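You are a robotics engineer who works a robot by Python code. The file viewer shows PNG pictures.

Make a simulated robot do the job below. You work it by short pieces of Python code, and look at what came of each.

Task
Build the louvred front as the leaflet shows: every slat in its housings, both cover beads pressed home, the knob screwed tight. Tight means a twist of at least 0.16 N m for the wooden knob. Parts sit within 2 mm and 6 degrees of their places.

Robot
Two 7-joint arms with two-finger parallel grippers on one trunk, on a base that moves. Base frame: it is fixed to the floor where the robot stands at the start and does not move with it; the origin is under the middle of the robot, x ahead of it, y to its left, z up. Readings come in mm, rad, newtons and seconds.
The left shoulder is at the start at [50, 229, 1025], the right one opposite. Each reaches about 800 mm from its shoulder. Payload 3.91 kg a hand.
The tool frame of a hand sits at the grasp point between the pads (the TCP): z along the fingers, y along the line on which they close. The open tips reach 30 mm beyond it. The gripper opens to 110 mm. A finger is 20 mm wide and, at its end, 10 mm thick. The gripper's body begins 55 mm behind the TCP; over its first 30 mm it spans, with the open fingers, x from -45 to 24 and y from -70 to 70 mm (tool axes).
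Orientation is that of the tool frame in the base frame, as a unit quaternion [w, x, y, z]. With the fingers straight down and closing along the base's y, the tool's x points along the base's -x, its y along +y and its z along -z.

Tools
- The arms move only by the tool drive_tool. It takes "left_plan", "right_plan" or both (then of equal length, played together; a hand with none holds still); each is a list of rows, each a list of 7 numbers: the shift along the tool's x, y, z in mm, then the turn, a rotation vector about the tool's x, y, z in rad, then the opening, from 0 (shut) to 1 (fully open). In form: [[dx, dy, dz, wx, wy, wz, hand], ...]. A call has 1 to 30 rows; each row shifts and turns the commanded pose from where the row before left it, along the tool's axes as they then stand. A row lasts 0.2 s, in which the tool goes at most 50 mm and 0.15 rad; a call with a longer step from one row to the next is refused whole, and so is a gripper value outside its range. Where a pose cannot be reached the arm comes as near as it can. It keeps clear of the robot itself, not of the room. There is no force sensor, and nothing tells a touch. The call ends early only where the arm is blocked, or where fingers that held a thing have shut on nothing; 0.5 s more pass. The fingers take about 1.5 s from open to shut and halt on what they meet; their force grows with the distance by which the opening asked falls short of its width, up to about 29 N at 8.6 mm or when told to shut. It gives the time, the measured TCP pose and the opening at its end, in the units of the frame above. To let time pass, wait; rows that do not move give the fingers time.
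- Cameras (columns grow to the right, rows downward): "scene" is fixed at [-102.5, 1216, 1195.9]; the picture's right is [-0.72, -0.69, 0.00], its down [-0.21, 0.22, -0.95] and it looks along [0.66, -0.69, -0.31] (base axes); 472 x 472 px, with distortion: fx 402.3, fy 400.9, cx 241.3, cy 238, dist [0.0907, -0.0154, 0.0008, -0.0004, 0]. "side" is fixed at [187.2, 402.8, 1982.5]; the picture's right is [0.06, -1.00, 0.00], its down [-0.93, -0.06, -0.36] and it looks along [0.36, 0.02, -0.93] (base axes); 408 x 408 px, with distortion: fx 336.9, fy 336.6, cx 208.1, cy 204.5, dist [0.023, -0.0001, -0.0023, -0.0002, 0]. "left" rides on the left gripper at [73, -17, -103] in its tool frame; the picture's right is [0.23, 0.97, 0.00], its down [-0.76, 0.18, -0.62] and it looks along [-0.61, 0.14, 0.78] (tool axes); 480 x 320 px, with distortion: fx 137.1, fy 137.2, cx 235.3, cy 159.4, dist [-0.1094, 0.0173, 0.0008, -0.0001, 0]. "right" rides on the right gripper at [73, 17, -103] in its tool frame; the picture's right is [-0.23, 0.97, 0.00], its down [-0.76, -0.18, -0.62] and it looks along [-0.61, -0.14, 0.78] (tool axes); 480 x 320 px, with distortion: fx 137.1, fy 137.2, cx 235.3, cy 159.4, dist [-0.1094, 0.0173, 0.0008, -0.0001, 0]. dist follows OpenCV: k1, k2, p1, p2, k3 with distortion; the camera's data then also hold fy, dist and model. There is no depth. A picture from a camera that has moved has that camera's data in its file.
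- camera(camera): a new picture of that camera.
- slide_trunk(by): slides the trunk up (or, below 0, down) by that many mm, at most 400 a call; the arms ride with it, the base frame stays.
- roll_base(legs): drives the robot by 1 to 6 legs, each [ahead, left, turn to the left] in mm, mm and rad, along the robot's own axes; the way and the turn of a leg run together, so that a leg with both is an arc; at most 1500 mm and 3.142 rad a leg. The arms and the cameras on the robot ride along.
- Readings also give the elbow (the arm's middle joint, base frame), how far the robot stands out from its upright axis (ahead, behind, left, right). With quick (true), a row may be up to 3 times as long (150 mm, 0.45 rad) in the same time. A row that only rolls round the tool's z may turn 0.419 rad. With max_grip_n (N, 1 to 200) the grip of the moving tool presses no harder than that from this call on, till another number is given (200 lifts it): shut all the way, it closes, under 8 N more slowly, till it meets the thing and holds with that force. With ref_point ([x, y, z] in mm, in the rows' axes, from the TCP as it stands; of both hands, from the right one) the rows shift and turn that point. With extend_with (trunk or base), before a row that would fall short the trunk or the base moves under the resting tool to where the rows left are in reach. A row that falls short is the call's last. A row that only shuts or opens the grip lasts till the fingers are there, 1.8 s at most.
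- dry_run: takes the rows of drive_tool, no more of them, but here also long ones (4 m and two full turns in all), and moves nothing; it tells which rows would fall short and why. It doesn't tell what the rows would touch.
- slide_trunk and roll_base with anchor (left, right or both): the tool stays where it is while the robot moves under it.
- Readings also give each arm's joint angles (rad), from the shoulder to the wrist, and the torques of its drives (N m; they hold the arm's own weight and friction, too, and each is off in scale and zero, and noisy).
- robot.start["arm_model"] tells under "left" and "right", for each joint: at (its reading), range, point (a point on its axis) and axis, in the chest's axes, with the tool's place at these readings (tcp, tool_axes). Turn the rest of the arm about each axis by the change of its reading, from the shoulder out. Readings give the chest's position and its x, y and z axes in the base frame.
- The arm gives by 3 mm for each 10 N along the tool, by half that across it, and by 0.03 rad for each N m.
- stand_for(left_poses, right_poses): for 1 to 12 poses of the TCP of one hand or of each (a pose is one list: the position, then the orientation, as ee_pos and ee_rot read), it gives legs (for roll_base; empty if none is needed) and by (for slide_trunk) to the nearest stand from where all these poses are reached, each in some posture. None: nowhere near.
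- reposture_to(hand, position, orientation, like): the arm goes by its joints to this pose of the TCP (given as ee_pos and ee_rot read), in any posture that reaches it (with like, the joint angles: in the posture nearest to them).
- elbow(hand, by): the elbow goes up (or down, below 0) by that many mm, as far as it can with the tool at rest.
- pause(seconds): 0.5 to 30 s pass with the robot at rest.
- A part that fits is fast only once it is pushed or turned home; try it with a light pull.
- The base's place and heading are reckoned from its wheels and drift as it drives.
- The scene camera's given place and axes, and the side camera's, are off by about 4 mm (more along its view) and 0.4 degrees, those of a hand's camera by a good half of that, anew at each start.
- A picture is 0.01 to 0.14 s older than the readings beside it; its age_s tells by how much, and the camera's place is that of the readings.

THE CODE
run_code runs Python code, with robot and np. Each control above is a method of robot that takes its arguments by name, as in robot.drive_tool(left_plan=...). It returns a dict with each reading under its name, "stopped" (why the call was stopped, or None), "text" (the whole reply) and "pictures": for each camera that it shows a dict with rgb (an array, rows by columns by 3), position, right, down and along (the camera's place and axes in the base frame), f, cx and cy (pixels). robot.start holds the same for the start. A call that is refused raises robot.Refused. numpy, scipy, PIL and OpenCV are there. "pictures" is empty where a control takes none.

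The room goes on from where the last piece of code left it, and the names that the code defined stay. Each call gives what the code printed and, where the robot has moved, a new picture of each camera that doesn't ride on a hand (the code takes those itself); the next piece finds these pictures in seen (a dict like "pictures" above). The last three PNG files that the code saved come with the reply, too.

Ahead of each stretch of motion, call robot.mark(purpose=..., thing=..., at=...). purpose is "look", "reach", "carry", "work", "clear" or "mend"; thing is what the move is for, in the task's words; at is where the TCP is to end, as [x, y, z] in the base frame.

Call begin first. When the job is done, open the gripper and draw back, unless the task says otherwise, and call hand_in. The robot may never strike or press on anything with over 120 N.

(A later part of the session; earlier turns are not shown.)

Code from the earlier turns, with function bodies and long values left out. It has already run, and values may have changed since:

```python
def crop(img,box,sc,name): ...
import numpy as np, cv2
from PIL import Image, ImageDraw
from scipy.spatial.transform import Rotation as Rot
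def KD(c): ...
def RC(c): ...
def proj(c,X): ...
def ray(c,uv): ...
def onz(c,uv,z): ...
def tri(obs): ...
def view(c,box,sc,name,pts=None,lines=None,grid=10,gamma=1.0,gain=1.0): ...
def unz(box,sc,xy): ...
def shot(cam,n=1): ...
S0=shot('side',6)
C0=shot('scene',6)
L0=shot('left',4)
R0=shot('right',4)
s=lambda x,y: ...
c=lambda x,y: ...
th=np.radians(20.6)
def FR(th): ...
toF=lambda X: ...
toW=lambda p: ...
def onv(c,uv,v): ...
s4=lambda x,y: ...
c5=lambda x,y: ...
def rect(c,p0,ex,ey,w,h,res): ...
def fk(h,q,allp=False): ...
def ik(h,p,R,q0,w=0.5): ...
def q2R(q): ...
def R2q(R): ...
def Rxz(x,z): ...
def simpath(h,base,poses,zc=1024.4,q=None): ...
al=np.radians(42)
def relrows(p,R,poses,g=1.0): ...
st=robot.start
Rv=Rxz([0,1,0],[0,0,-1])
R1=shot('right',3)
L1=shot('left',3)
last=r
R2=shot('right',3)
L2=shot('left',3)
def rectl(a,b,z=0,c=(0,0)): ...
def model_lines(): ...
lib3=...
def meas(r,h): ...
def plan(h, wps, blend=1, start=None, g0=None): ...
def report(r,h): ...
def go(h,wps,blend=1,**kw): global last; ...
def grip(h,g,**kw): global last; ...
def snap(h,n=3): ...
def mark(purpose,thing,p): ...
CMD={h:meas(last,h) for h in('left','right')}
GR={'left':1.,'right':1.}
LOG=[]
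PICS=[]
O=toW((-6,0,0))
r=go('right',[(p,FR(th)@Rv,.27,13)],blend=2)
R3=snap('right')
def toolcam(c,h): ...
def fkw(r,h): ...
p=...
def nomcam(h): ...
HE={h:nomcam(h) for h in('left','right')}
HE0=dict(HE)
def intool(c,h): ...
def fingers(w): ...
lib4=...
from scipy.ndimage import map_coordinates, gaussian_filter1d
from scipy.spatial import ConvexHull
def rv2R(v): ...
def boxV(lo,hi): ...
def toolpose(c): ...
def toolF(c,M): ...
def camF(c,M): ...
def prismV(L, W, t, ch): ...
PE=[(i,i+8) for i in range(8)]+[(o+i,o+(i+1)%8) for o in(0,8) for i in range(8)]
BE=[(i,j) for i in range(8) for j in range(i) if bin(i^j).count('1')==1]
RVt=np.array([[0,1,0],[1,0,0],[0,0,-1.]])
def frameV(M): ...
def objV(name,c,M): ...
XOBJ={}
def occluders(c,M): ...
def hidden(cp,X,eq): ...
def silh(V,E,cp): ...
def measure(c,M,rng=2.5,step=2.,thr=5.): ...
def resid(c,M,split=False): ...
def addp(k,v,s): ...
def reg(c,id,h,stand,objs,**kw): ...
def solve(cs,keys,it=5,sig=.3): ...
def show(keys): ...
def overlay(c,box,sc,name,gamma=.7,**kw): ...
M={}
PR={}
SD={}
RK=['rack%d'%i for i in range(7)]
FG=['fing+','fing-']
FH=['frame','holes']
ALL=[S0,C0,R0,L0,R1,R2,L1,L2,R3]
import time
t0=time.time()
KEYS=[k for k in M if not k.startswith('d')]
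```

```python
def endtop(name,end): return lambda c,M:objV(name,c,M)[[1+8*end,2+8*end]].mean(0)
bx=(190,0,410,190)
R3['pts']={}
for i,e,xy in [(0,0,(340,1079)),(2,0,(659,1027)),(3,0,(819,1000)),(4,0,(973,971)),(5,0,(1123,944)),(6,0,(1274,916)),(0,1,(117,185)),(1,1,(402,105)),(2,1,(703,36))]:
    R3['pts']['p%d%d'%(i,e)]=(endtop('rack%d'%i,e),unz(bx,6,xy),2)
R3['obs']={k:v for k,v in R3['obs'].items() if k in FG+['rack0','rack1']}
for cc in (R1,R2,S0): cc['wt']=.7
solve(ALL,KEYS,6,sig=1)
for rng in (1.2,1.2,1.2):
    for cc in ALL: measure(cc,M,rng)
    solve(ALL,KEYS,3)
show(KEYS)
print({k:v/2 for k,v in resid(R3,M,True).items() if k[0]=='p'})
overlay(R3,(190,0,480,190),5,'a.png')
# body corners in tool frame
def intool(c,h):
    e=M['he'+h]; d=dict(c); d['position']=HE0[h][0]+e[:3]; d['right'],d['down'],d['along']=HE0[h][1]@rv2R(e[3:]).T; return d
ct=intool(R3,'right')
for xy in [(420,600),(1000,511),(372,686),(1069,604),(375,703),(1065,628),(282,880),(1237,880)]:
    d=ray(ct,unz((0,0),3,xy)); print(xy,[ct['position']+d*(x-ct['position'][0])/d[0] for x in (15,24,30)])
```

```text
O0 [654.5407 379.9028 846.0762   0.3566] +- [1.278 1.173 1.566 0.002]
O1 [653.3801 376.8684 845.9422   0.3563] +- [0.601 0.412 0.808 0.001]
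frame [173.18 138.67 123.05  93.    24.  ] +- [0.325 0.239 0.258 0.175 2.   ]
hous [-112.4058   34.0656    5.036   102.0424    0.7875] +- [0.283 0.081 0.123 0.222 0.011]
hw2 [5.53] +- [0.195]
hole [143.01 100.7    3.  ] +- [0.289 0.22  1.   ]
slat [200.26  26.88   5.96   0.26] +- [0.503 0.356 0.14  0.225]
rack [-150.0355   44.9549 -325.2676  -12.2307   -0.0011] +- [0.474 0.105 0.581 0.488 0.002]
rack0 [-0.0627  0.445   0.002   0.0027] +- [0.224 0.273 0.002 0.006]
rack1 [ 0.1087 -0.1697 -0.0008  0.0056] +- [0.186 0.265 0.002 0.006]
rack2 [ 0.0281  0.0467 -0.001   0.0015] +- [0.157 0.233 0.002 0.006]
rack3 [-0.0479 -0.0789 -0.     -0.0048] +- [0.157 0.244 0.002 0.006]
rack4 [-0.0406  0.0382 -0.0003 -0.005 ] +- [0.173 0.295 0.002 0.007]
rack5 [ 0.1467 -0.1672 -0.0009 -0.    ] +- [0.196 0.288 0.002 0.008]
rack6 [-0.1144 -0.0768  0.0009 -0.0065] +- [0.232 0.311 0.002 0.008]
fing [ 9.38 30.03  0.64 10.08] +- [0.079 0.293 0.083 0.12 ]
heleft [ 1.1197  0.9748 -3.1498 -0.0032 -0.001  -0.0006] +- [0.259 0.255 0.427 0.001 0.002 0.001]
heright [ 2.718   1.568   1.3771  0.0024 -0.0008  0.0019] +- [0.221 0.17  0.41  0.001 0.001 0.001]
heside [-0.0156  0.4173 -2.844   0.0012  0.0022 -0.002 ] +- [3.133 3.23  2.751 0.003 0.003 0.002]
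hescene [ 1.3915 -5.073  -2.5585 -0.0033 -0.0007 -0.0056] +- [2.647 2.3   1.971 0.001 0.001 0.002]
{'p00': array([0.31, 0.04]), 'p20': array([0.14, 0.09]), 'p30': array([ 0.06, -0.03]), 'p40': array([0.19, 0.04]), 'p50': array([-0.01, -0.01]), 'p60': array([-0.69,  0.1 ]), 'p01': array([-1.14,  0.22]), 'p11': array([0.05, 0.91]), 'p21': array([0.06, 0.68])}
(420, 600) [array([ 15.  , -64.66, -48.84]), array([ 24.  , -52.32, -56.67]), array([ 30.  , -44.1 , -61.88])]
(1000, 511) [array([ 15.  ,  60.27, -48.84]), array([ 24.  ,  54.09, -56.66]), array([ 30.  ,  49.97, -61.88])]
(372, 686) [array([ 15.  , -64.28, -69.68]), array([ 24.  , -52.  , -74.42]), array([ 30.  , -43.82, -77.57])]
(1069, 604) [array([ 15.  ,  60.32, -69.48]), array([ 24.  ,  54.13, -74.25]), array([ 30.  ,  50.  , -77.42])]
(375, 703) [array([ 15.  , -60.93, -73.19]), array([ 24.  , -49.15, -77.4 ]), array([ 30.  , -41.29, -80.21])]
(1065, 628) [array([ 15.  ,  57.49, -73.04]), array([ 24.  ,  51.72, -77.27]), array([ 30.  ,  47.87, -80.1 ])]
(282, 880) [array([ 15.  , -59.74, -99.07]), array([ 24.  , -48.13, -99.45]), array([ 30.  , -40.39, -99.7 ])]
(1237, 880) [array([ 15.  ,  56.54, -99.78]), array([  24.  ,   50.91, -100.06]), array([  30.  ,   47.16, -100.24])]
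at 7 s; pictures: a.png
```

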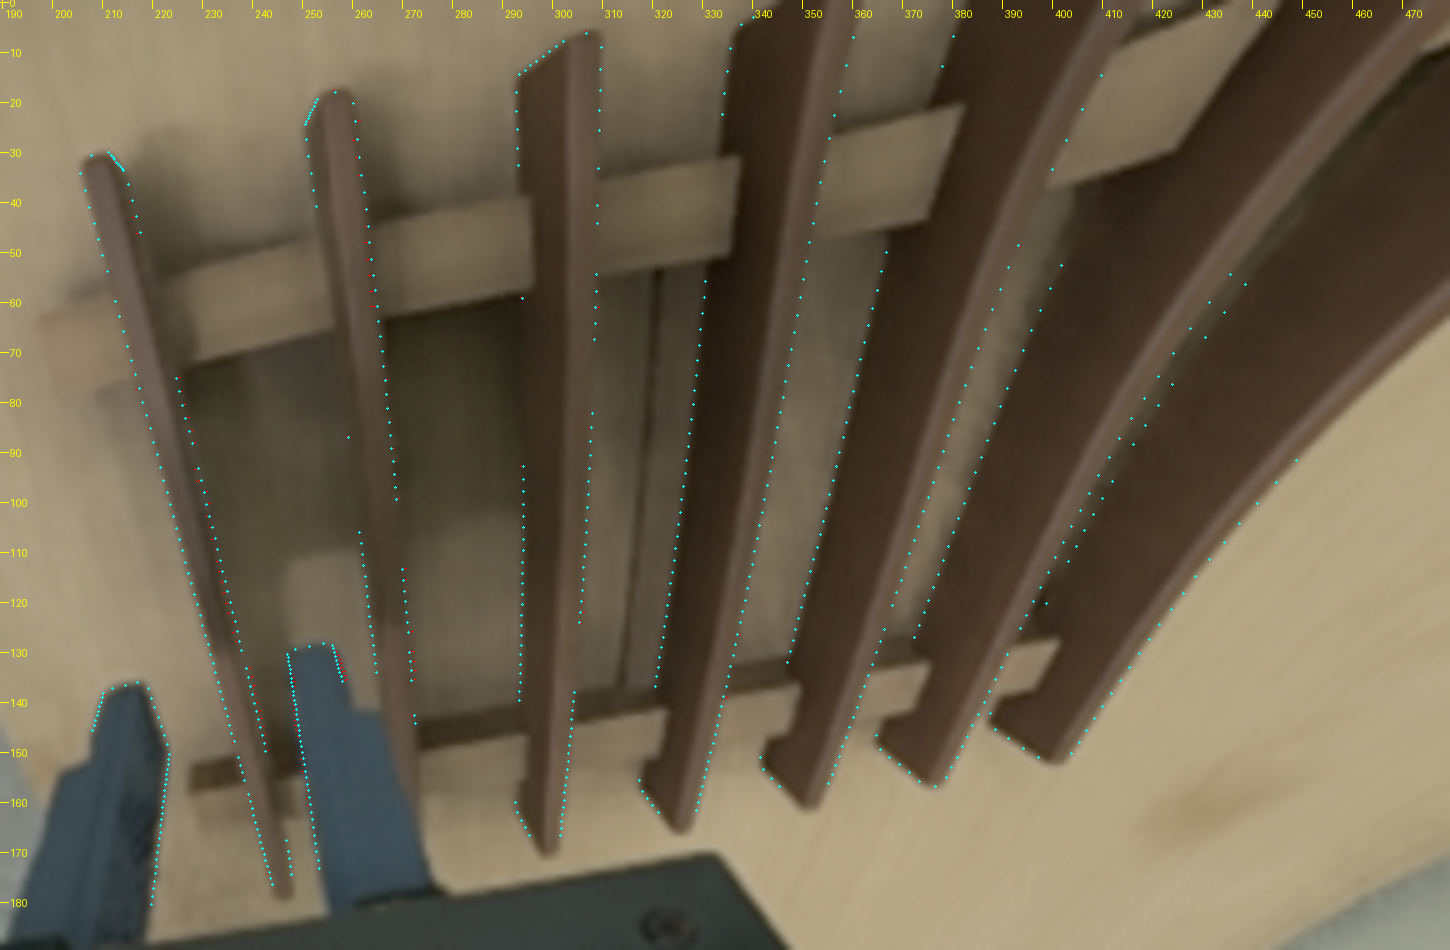

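```python
def sync(k='O1'):
    global O,th
    O=M[k][:3].copy(); th=float(M[k][3])
sync()
def RT(deg): a=np.radians(deg); return Rxz([0,1,0],[np.sin(a),0,-np.cos(a)])
def WP(p,R,g=None,n=None): return (toW(p),FR(th)@R,g,n)
print(toolF(R3,M)[0],toF(CMD['right'][0]))
p=np.array([-150,-325,10.])
mark('reach','slat',toW(p))
r=go('right',[WP(p+[.4,0,.6],rv2R([-.004,.002,-.0015])@RT(0),.18,3)])
R4=snap('right');reg(R4,'R4','right',1,RK+FG);ALL.append(R4)
for rng in (2,1.5,1.2):
    measure(R4,M,rng); solve(ALL,KEYS,2)
show(['O1','rack','rack0','slat','heright','dR4'])
print(toolF(R4,M)[0],1000*Rot.from_matrix(toolF(R4,M)[1]@RT(0).T).as_rotvec())
overlay(R4,(160,0,480,200),4.5,'a.png')
```

```text
[-148.55 -328.29   48.52] [-147.3  -328.44   50.56]
right t 8.5 F [-148.65 -322.9     9.36] err [ 0.95  2.1  -1.24] mrad [8.93 1.42 0.57] w 20.2 stop None
   q [1.71, 1.19, -2.032, 2.264, -1.74, 1.283, -0.475] tq [11.36, -0.73, 7.61, 1.16, -0.02, -0.05, -0.12] chest [221.6, 150.6, 1123.9]
    ["right joints allow a turn about the tool's z of: [3.491, -2.443]"]
O1 [652.9692 377.0134 846.5287   0.3567] +- [0.544 0.375 0.725 0.001]
rack [-149.9515   44.9031 -324.7993  -12.0799   -0.001 ] +- [0.467 0.099 0.511 0.477 0.002]
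rack0 [-0.0328  0.3603  0.0017 -0.0014] +- [0.221 0.263 0.002 0.005]
slat [199.91  26.98   6.13   0.36] +- [0.459 0.318 0.118 0.205]
heright [ 2.9175  1.504   1.1267  0.0021 -0.0011  0.0015] +- [0.192 0.147 0.384 0.001 0.001 0.001]
dR4 [ 0.2456 -0.8541 -0.1248 -0.0004  0.0001 -0.0005] +- [0.371 0.384 0.398 0.001 0.001 0.001]
[-149.15 -323.46    8.82] [ 3.9   5.84 -1.99]
at 9 s; pictures: scene, side, a.png
```

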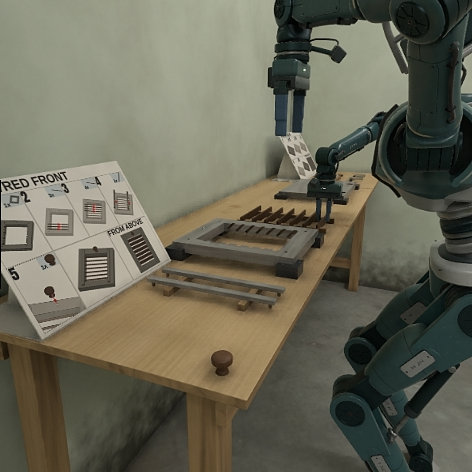

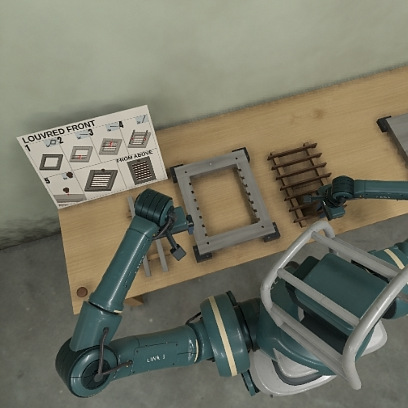

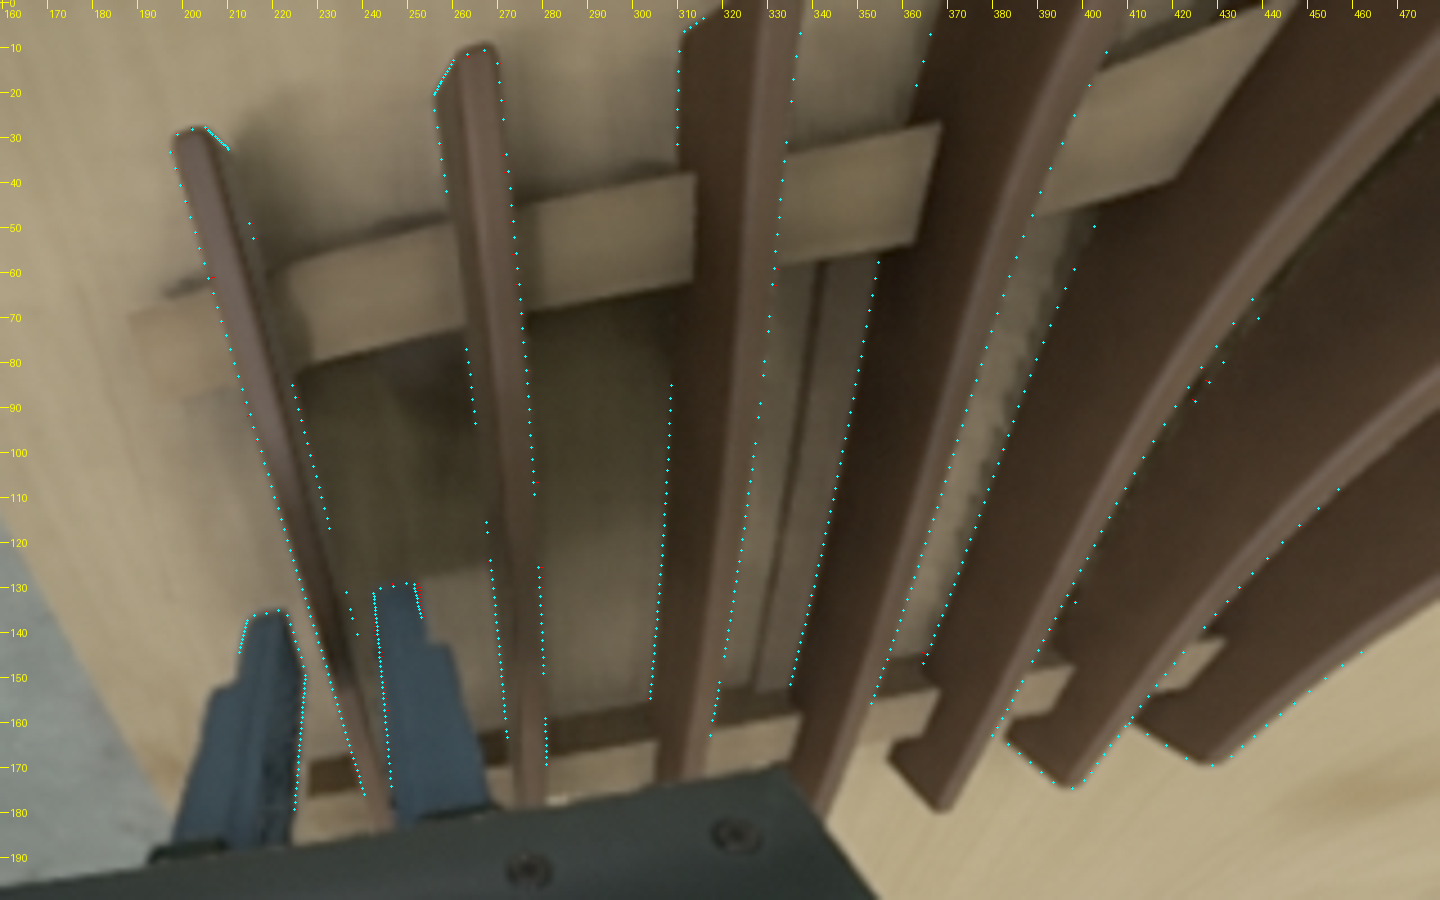

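```python
pc,Rc=CMD['right']; sync()
r=go('right',[(pc+FR(th)@np.array([-.6,-.5,1.2]),Rc,.13,1)],blend=0)
r=grip('right',0)
p0=toF(CMD['right'][0])
def slatpose(u,z,deg,zt=49.,v=0):
    R=RT(deg); return np.array([u,v,z])-R[:,2]*zt,R
ph,Rh=slatpose(-112.5-7,13,28)
if 2<r['right_width']<8:
    mark('carry','slat',toW(ph))
    r=go('right',[WP(p0+[0,0,22],RT(0),None,2),WP(p0+[0,25,62],RT(3),None,1),WP(ph+[-5,-35,22],RT(26),None,7),WP(ph,Rh,None,2)],blend=1)
    R5=snap('right');addp('held0',[-.5,0,22,0,0,0],[1,.3,1,.02,.02,.01])
    reg(R5,'R5','right',1,FH+['held0']);ALL.append(R5);KEYS.append('held0')
    for rng in (3,2,1.5,1.2):
        measure(R5,M,rng); solve(ALL,KEYS,2)
    show(['O1','frame','hous','hw2','hole','slat','heright','held0','dR5'])
    overlay(R5,(130,0,480,200),4.2,'a.png');view(R5,(160,0,300,80),10,'b.png',gamma=.7)
```

```text
right t 9.1 F [-149.01 -323.76    9.87] err [ 0.99  1.96 -1.34] mrad [ 0.07  0.14 -2.2 ] w 14.1 stop None
   q [1.712, 1.189, -2.032, 2.271, -1.747, 1.292, -0.464] tq [12.02, -0.95, 7.53, 1.39, 0.03, -0.02, -0.15] chest [221.6, 150.6, 1123.8]
    ["right joints allow a turn about the tool's z of: [3.491, -2.443]"]
right t 9.9 F [-149.07 -323.63    9.97] err [ 0.93  2.09 -1.24] mrad [ 0.07  0.14 -2.2 ] w 5.5 stop None
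   q [1.712, 1.189, -2.032, 2.271, -1.747, 1.292, -0.464] tq [11.48, -0.36, 7.52, 1.33, -0.05, -0.04, -0.14] chest [221.6, 150.6, 1123.9]
    ["right joints allow a turn about the tool's z of: [3.491, -2.443]"]
right t 13.3 F [-141.57    2.05   57.07] err [0.94 2.05 0.81] mrad [6.22 4.24 3.61] w 5.5 stop None
   q [1.73, -0.016, -1.859, 2.026, -1.99, 1.475, 0.545] tq [16.67, 1.7, 9.21, 0.11, -0.42, 0.06, -0.14] chest [221.7, 150.5, 1123.9]
    ["right joints allow a turn about the tool's z of: [2.793, -3.665]"]
O1 [653.4327 377.2973 846.8263   0.3559] +- [0.458 0.322 0.615 0.001]
frame [173.29 138.51 123.11  92.95  24.  ] +- [0.259 0.21  0.215 0.136 2.   ]
hous [-112.2761   34.0136    5.1472  101.7218    0.7892] +- [0.218 0.06  0.079 0.159 0.006]
hw2 [5.38] +- [0.096]
hole [143.05 100.46   3.  ] +- [0.227 0.158 1.   ]
slat [200.09  27.1    6.1    0.39] +- [0.424 0.316 0.109 0.203]
heright [ 3.1198  1.4216  1.1863  0.0015 -0.0027  0.0014] +- [0.169 0.134 0.368 0.001 0.001 0.001]
held0 [-0.3618 -0.0899 21.5765 -0.0264 -0.0175 -0.0051] +- [0.409 0.2   0.88  0.007 0.012 0.003]
dR5 [-0.494  -0.2665 -0.3591 -0.0025 -0.0013  0.0006] +- [0.344 0.327 0.381 0.001 0.001 0.001]
at 13 s; pictures: scene, side, a.png, b.png
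```

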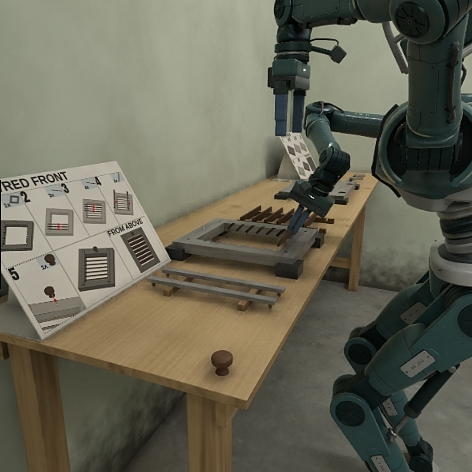

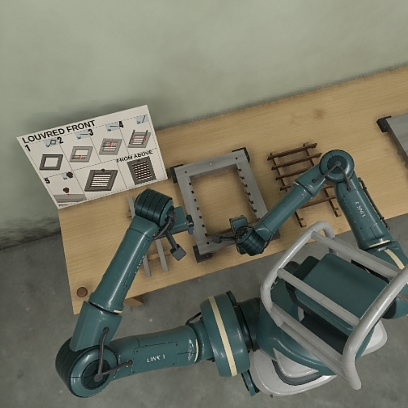

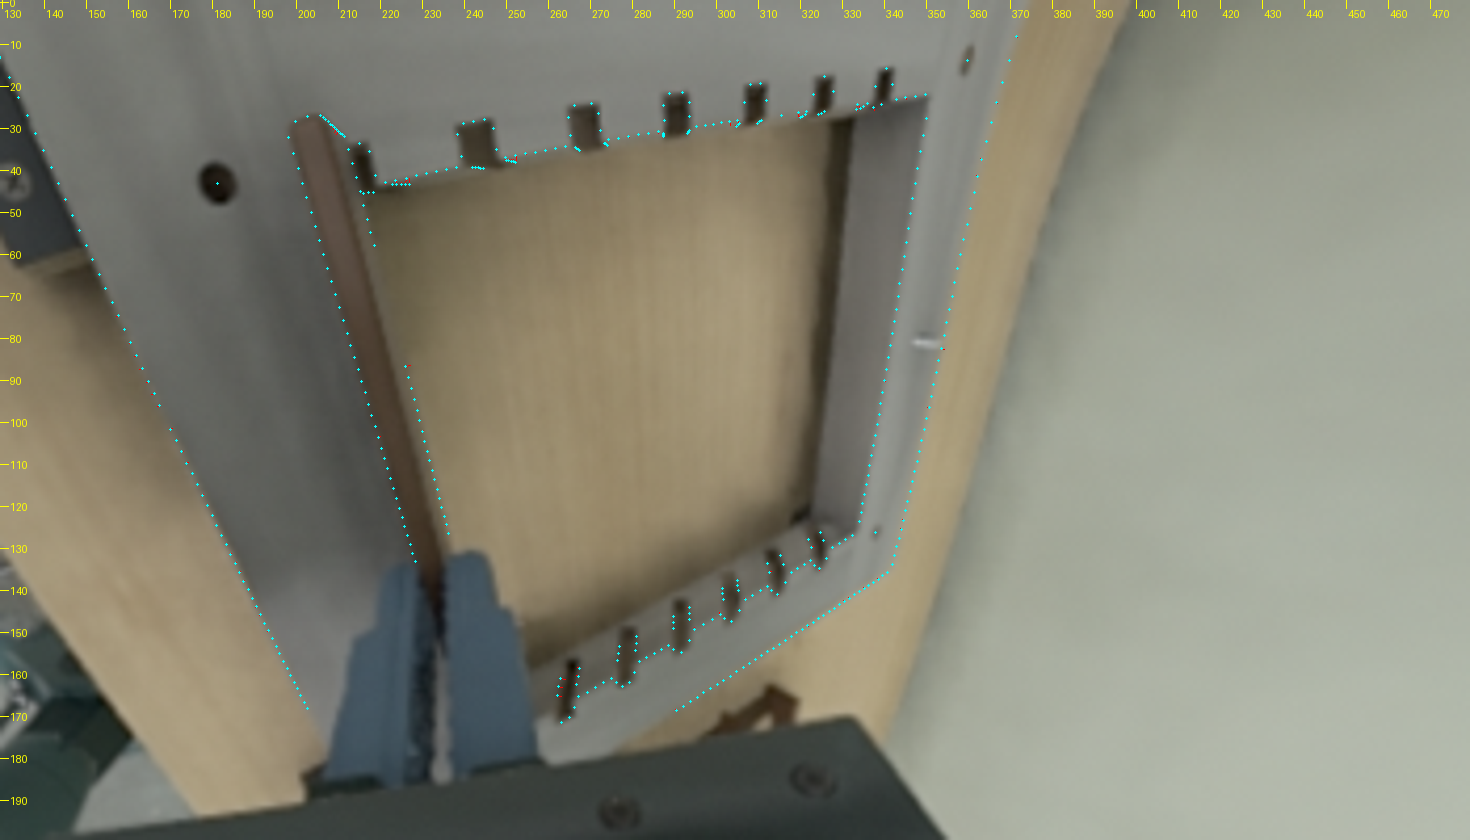

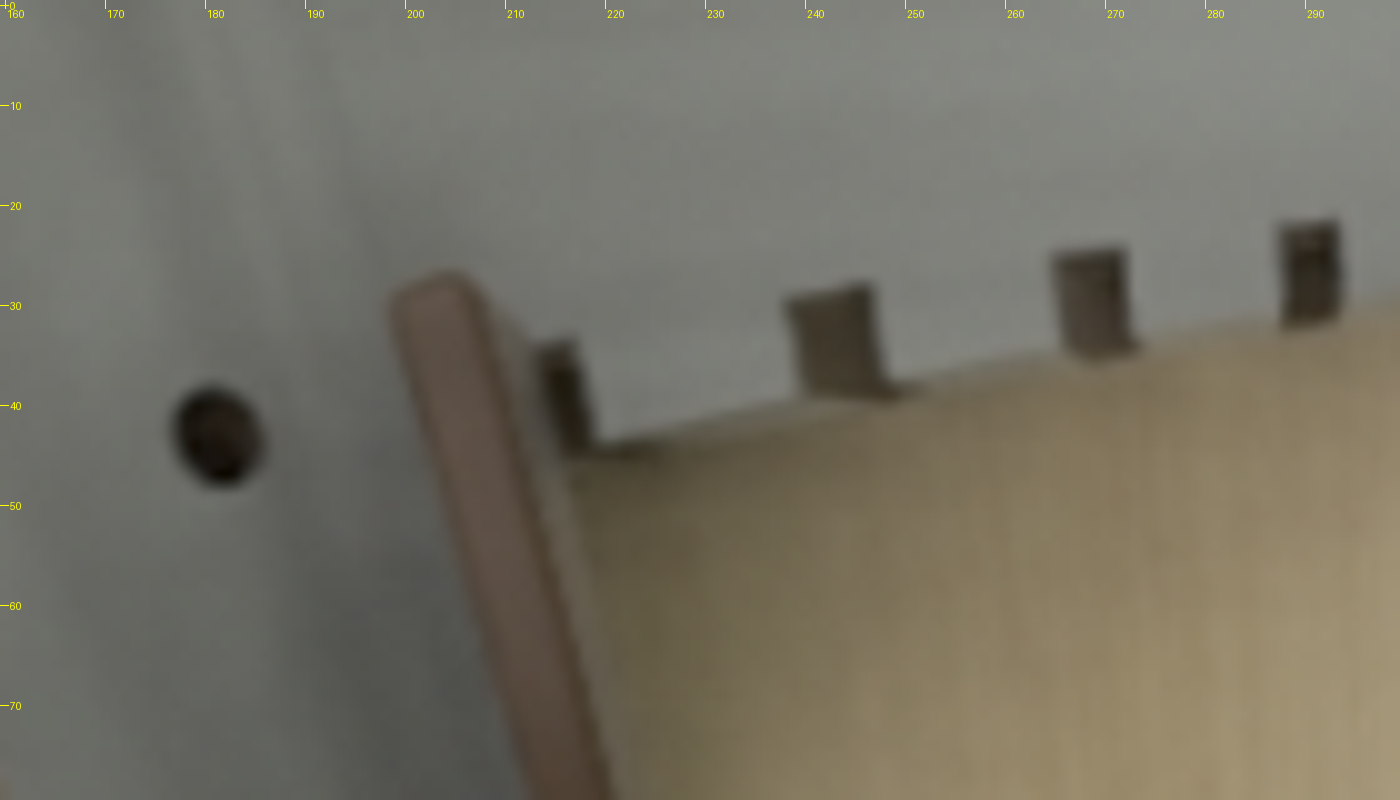

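```python
lib4=lib4.replace("""        p,R=toolF(c,M); e=M[name]
        return (prismV""","""        p,R=toolF(c.get('tie',c),M); e=M[name]
        return (prismV""").replace("""    for n in c['objs']+c.get('occ',[]):""","""    if 'tie' in c:
        t=c['tie']; p,R=toolF(t,M); w=t['st'][t['h']+'_width']/2
        L['tb']=boxV((-48,-62,-260),(45,62,-50))@R.T+p; L['tf']=boxV((-15,-w-20,-55),(15,w+20,34))@R.T+p; L['tc']=boxV((40,-45,-170),(115,45,-85))@R.T+p
    for n in c['objs']+c.get('occ',[]):""")
exec(lib4)
def slatinfo(c,name):
    V=objV(name,c,M); lead=[V[[5,6]].mean(0),V[[13,14]].mean(0)]; top=[V[[1,2]].mean(0),V[[9,10]].mean(0)]
    d=np.mean(lead,0)-np.mean(top,0)
    print('lead R',lead[0],'L',lead[1],'tilt',np.degrees(np.arctan2(d[0],-d[2])).round(1))
    if name.startswith('held'):
        p,R=toolF(c,M); w=c['st']['right_width']/2; print('lower finger corner',p+R@[0,-w-10,30],'TCP',p,'cmd',toF(c['cmd'][0]),'rot err',1000*Rot.from_matrix(R@(FR(th).T@c['cmd'][1]).T).as_rotvec())
    return np.array(lead)
slatinfo(R5,'held0')
L5=snap('left');C5=shot('scene',3);S5=shot('side',3)
reg(L5,'L5','left',1,FH+['held0'],tie=R5);reg(C5,'C5','scene',0,['held0'],tie=R5);reg(S5,'S5','side',0,['held0'],tie=R5)
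for cc in(L5,C5,S5): measure(cc,M,1.5)
overlay(L5,(90,40,250,160),8,'a.png');overlay(C5,(255,205,335,265),14,'b.png');overlay(S5,(190,195,290,265),12,'c.png')
```

```text
lead R [-119.52  -99.02   14.75] L [-119.83  101.04   11.56] tilt 29.4
lower finger corner [-140.23    1.72   23.4 ] TCP [-142.98    1.64   55.88] cmd [-142.5     0.     56.26] rot err [1.92 2.17 5.43]
at 13 s; pictures: a.png, b.png, c.png
```

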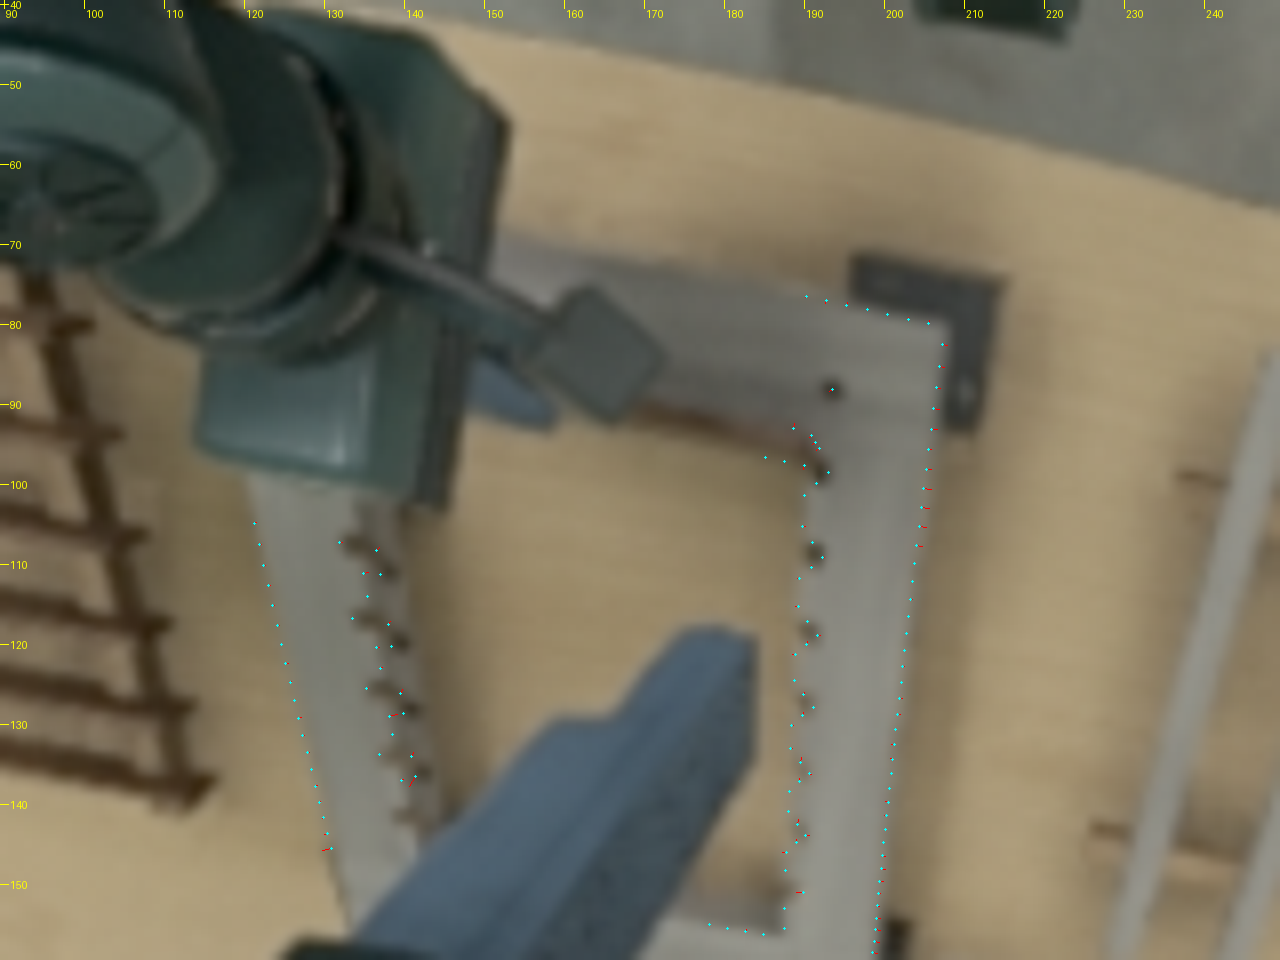

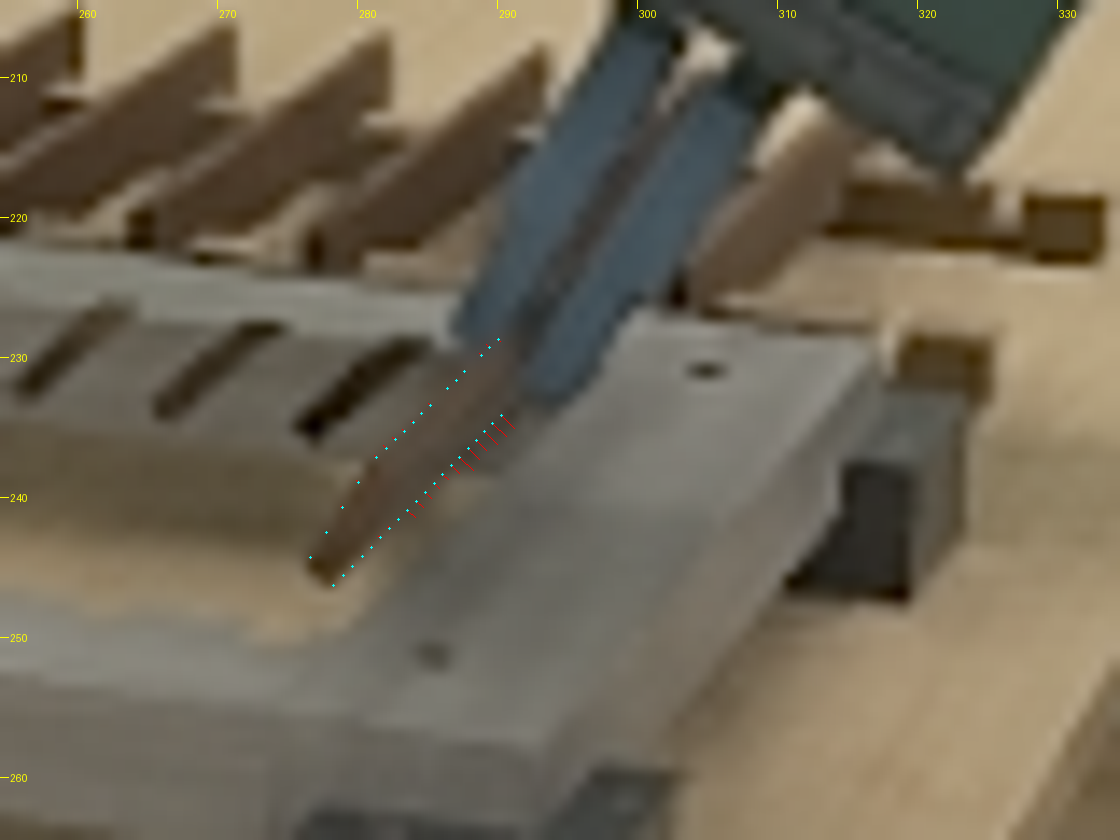

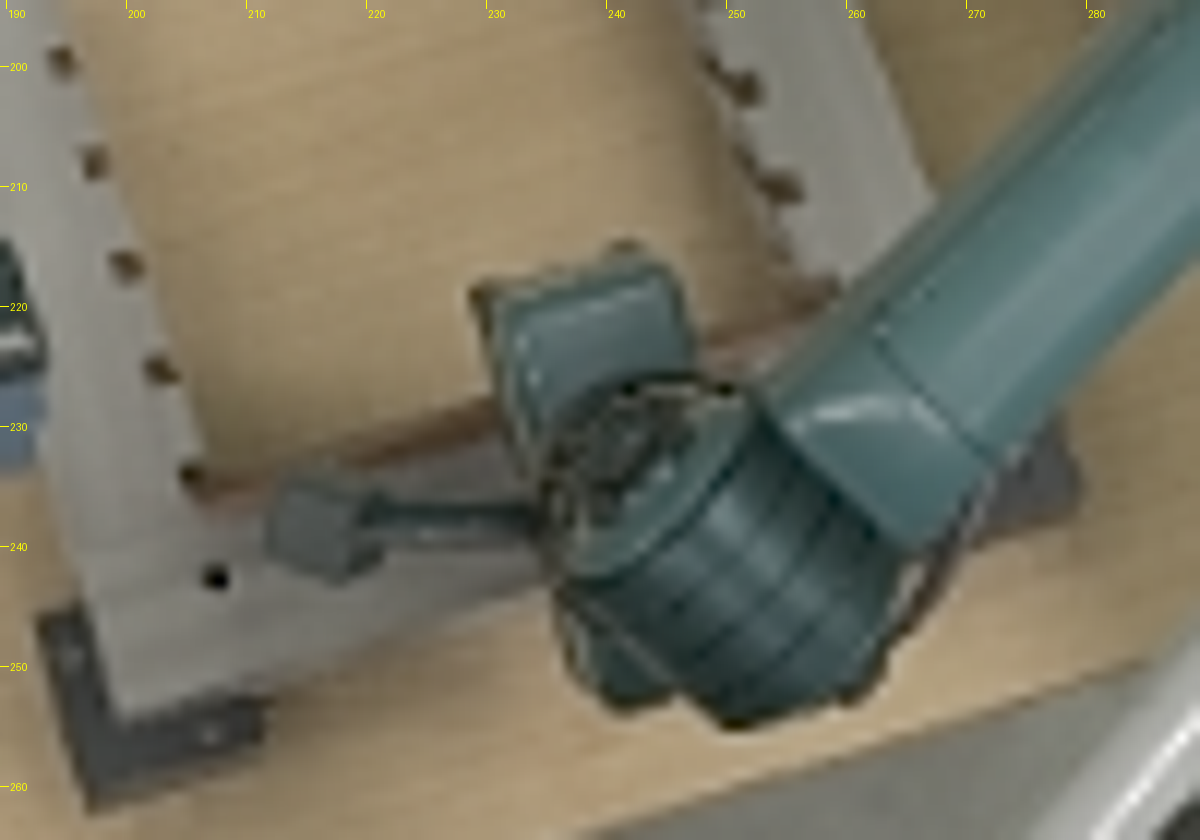

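```python
addp('held0',[-.5,0,22,0,0,0],[.8,.2,.6,.01,.004,.002])
solve(ALL,KEYS,3);sync();show(['held0']);slatinfo(R5,'held0')
def want(c,name,i,d,deg,du=None):
    # commanded pose that brings the held slat's leading edge to depth d in housing i
    a=np.radians(deg); hw=5.2
    lo=-hw+d+3*(np.cos(a)+np.sin(a)); hi=hw+d*np.tan(a)-3/np.cos(a)
    u=M['hous'][0]+M['hous'][1]*i+((lo+hi)/2 if du is None else du)
    e=M[name]; Rs=RT(deg); R=Rs@rv2R(e[3:]).T; p=np.array([u,0,-d])-Rs[:,2]*M['slat'][1]-R@e[:3]
    return corr(c,p,R)
def corr(c,p,R):
    pt,Rt_=toolF(c,M); pc=toF(c['cmd'][0]); Rc=FR(th).T@c['cmd'][1]
    return p+pc-pt, Rc@Rt_.T@R
def look(id,objs,h='right',stand=1,keys=(),rngs=(2,1.5,1.2),full=False,**kw):
    c=snap(h);reg(c,id,h,stand,objs,**kw);ALL.append(c)
    for rng in rngs:
        measure(c,M,rng); solve([c],keys,2)
    if full: solve(ALL,KEYS,2);measure(c,M,1.2);solve(ALL,KEYS,2)
    print(id,'res',{k:(len(v),np.median(abs(v)).round(2)) for k,v in resid(c,M,True).items()},'d',M['d'+id]*[1,1,1,1e3,1e3,1e3])
    return c
p,R=want(R5,'held0',0,-3,30)
mark('carry','slat',toW(p))
r=go('right',[WP(p,R,None,2)])
R6=look('R6',FH+['held0'],full=True);slatinfo(R6,'held0');show(['hous','hw2','held0'])
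overlay(R6,(130,0,400,200),5,'a.png');view(R6,(160,0,300,80),10,'b.png',gamma=.7)
```

```text
held0 [-0.7586 -0.0698 21.7529 -0.0167 -0.0007 -0.0016] +- [0.306 0.137 0.551 0.005 0.004 0.002]
lead R [-119.13  -98.96   12.83] L [-120.5   101.1    12.93] tilt 28.8
lower finger corner [-140.26    1.71   23.43] TCP [-143.02    1.63   55.91] cmd [-143.09   -0.22   56.  ] rot err [1.83 2.11 4.73]
right t 14.3 F [-139.87    0.24   46.71] err [-1.39  1.35  1.06] mrad [ 5.21 -3.07  2.54] w 5.5 stop None
   q [1.714, -0.024, -1.892, 2.023, -2.037, 1.473, 0.574] tq [15.8, 0.7, 8.66, -0.09, -0.52, 0.16, -0.15] chest [221.6, 150.6, 1123.9]
    ["right joints allow a turn about the tool's z of: [2.793, -3.665]"]
R6 res {'frame': (399, np.float64(0.07)), 'holes': (6, np.float64(0.16)), 'held0': (68, np.float64(0.13))} d [ 0.07 -0.14 -0.15 -0.78 -0.27  0.14]
lead R [-115.46 -100.67    3.54] L [-114.87   99.41    3.81] tilt 30.5
lower finger corner [-135.93    0.2    13.63] TCP [-139.52    0.08   46.03] cmd [-138.47   -1.11   45.64] rot err [ 4.33 -3.22  2.21]
hous [-112.2042   33.9952    5.1727  101.698     0.7885] +- [0.193 0.053 0.061 0.145 0.004]
hw2 [5.32] +- [0.07]
held0 [-0.7372 -0.0786 21.6792 -0.0206 -0.0019 -0.0018] +- [0.292 0.13  0.546 0.005 0.004 0.001]
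at 14 s; pictures: scene, side, a.png, b.png
```

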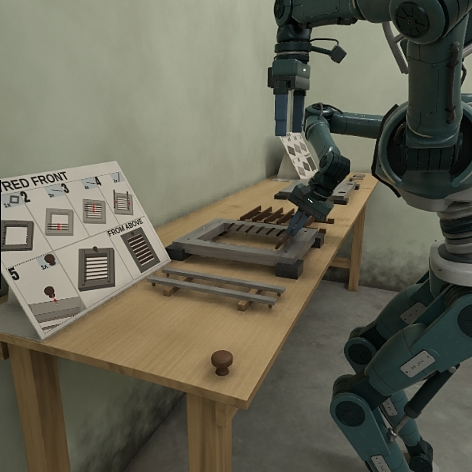

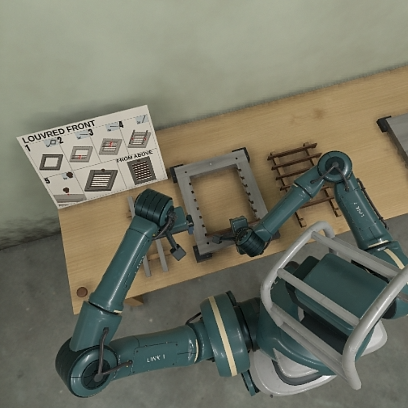

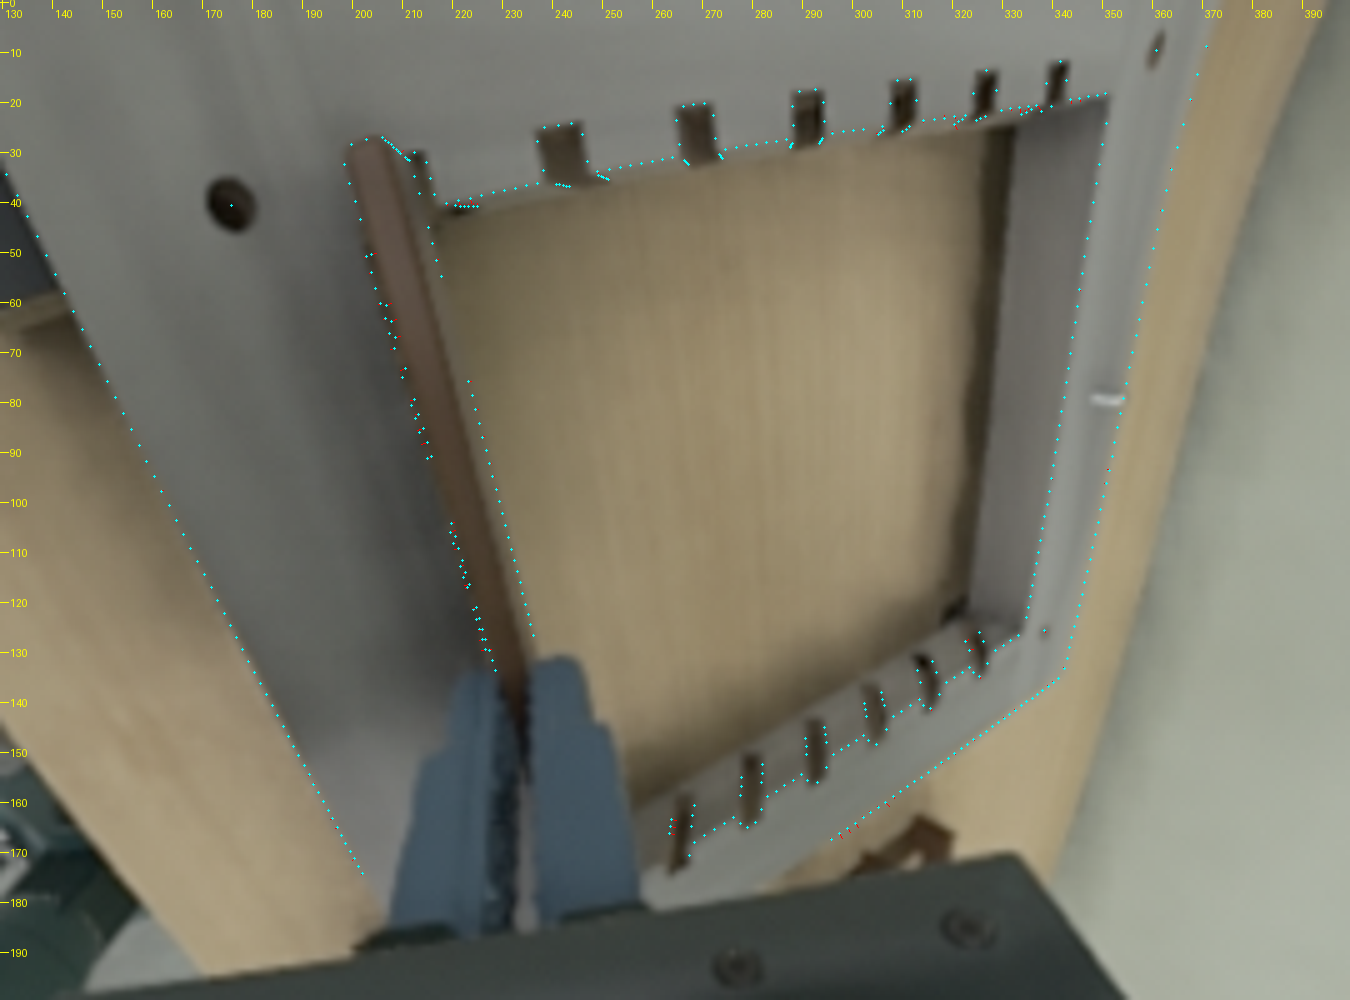

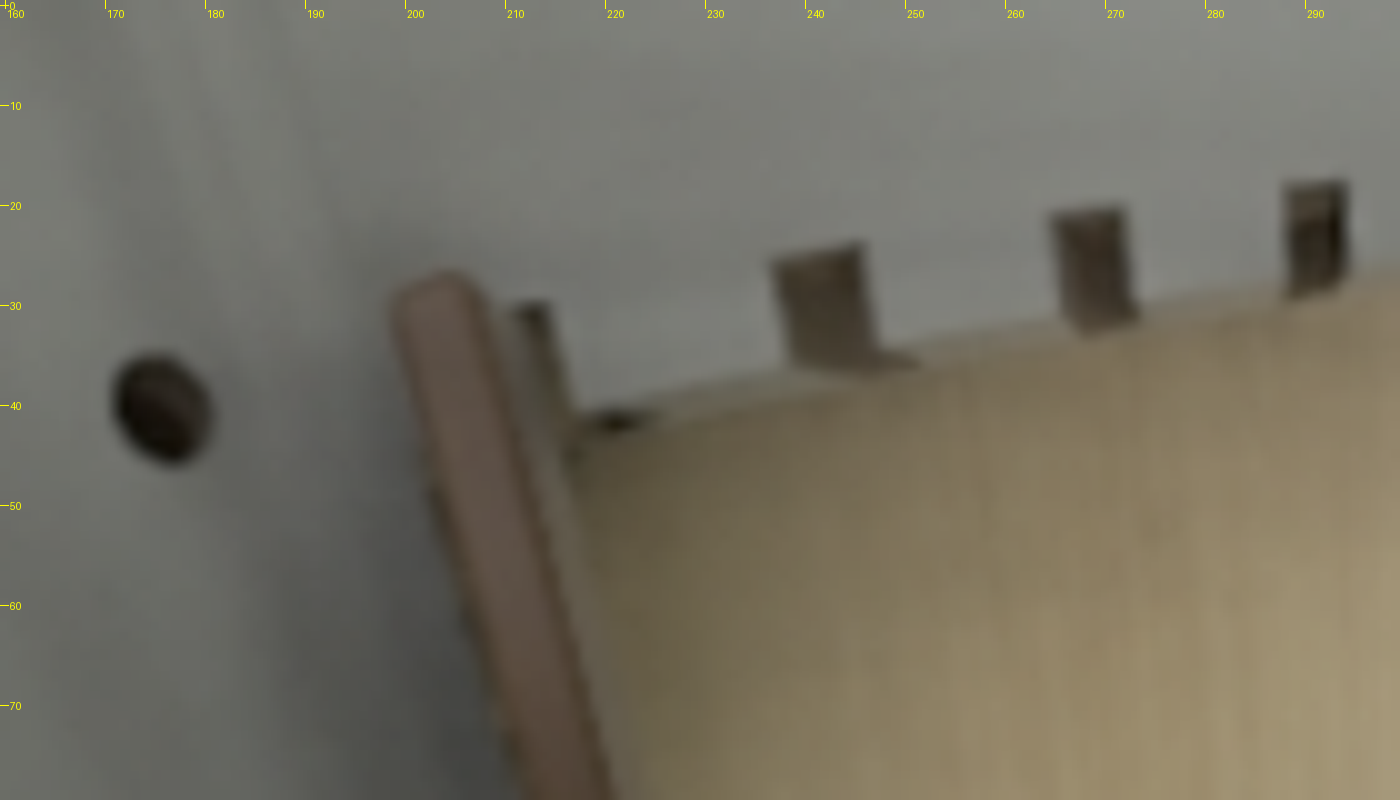

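```python
sync()
W=[want(R6,'held0',0,d,a) for d,a in((0,31),(3,33),(5.8,35))]
mark('carry','slat',toW(W[-1][0]))
r=go('right',[WP(p,R,None,1) for p,R in W])
R7=look('R7',FH+['held0']);slatinfo(R7,'held0')
overlay(R7,(130,0,400,200),5,'a.png');view(shot('scene'),(255,205,335,265),14,'b.png',gamma=.7)
```

```text
right t 15.6 F [-133.82    1.56   34.39] err [-0.25  2.11  0.27] mrad [0.09 0.18 1.26] w 5.5 stop None
   q [1.703, -0.061, -1.946, 2.014, -2.124, 1.489, 0.625] tq [14.41, 0.77, 7.95, 0.35, -0.14, -0.01, -0.05] chest [221.6, 150.6, 1123.9]
    ["right joints allow a turn about the tool's z of: [2.967, -3.316]"]
R7 res {'frame': (413, np.float64(0.1)), 'holes': (6, np.float64(0.19)), 'held0': (70, np.float64(0.1))} d [ 0.   -0.28  0.06 -1.51 -1.39 -0.03]
lead R [-106.67  -99.61   -5.5 ] L [-106.61  100.47   -6.44] tilt 34.9
lower finger corner [-128.1     1.25    2.38] TCP [-134.14    1.32   34.41] cmd [-133.57   -0.55   34.12] rot err [-0.36 -0.93  1.82]
at 16 s; pictures: scene, side, a.png, b.png
```

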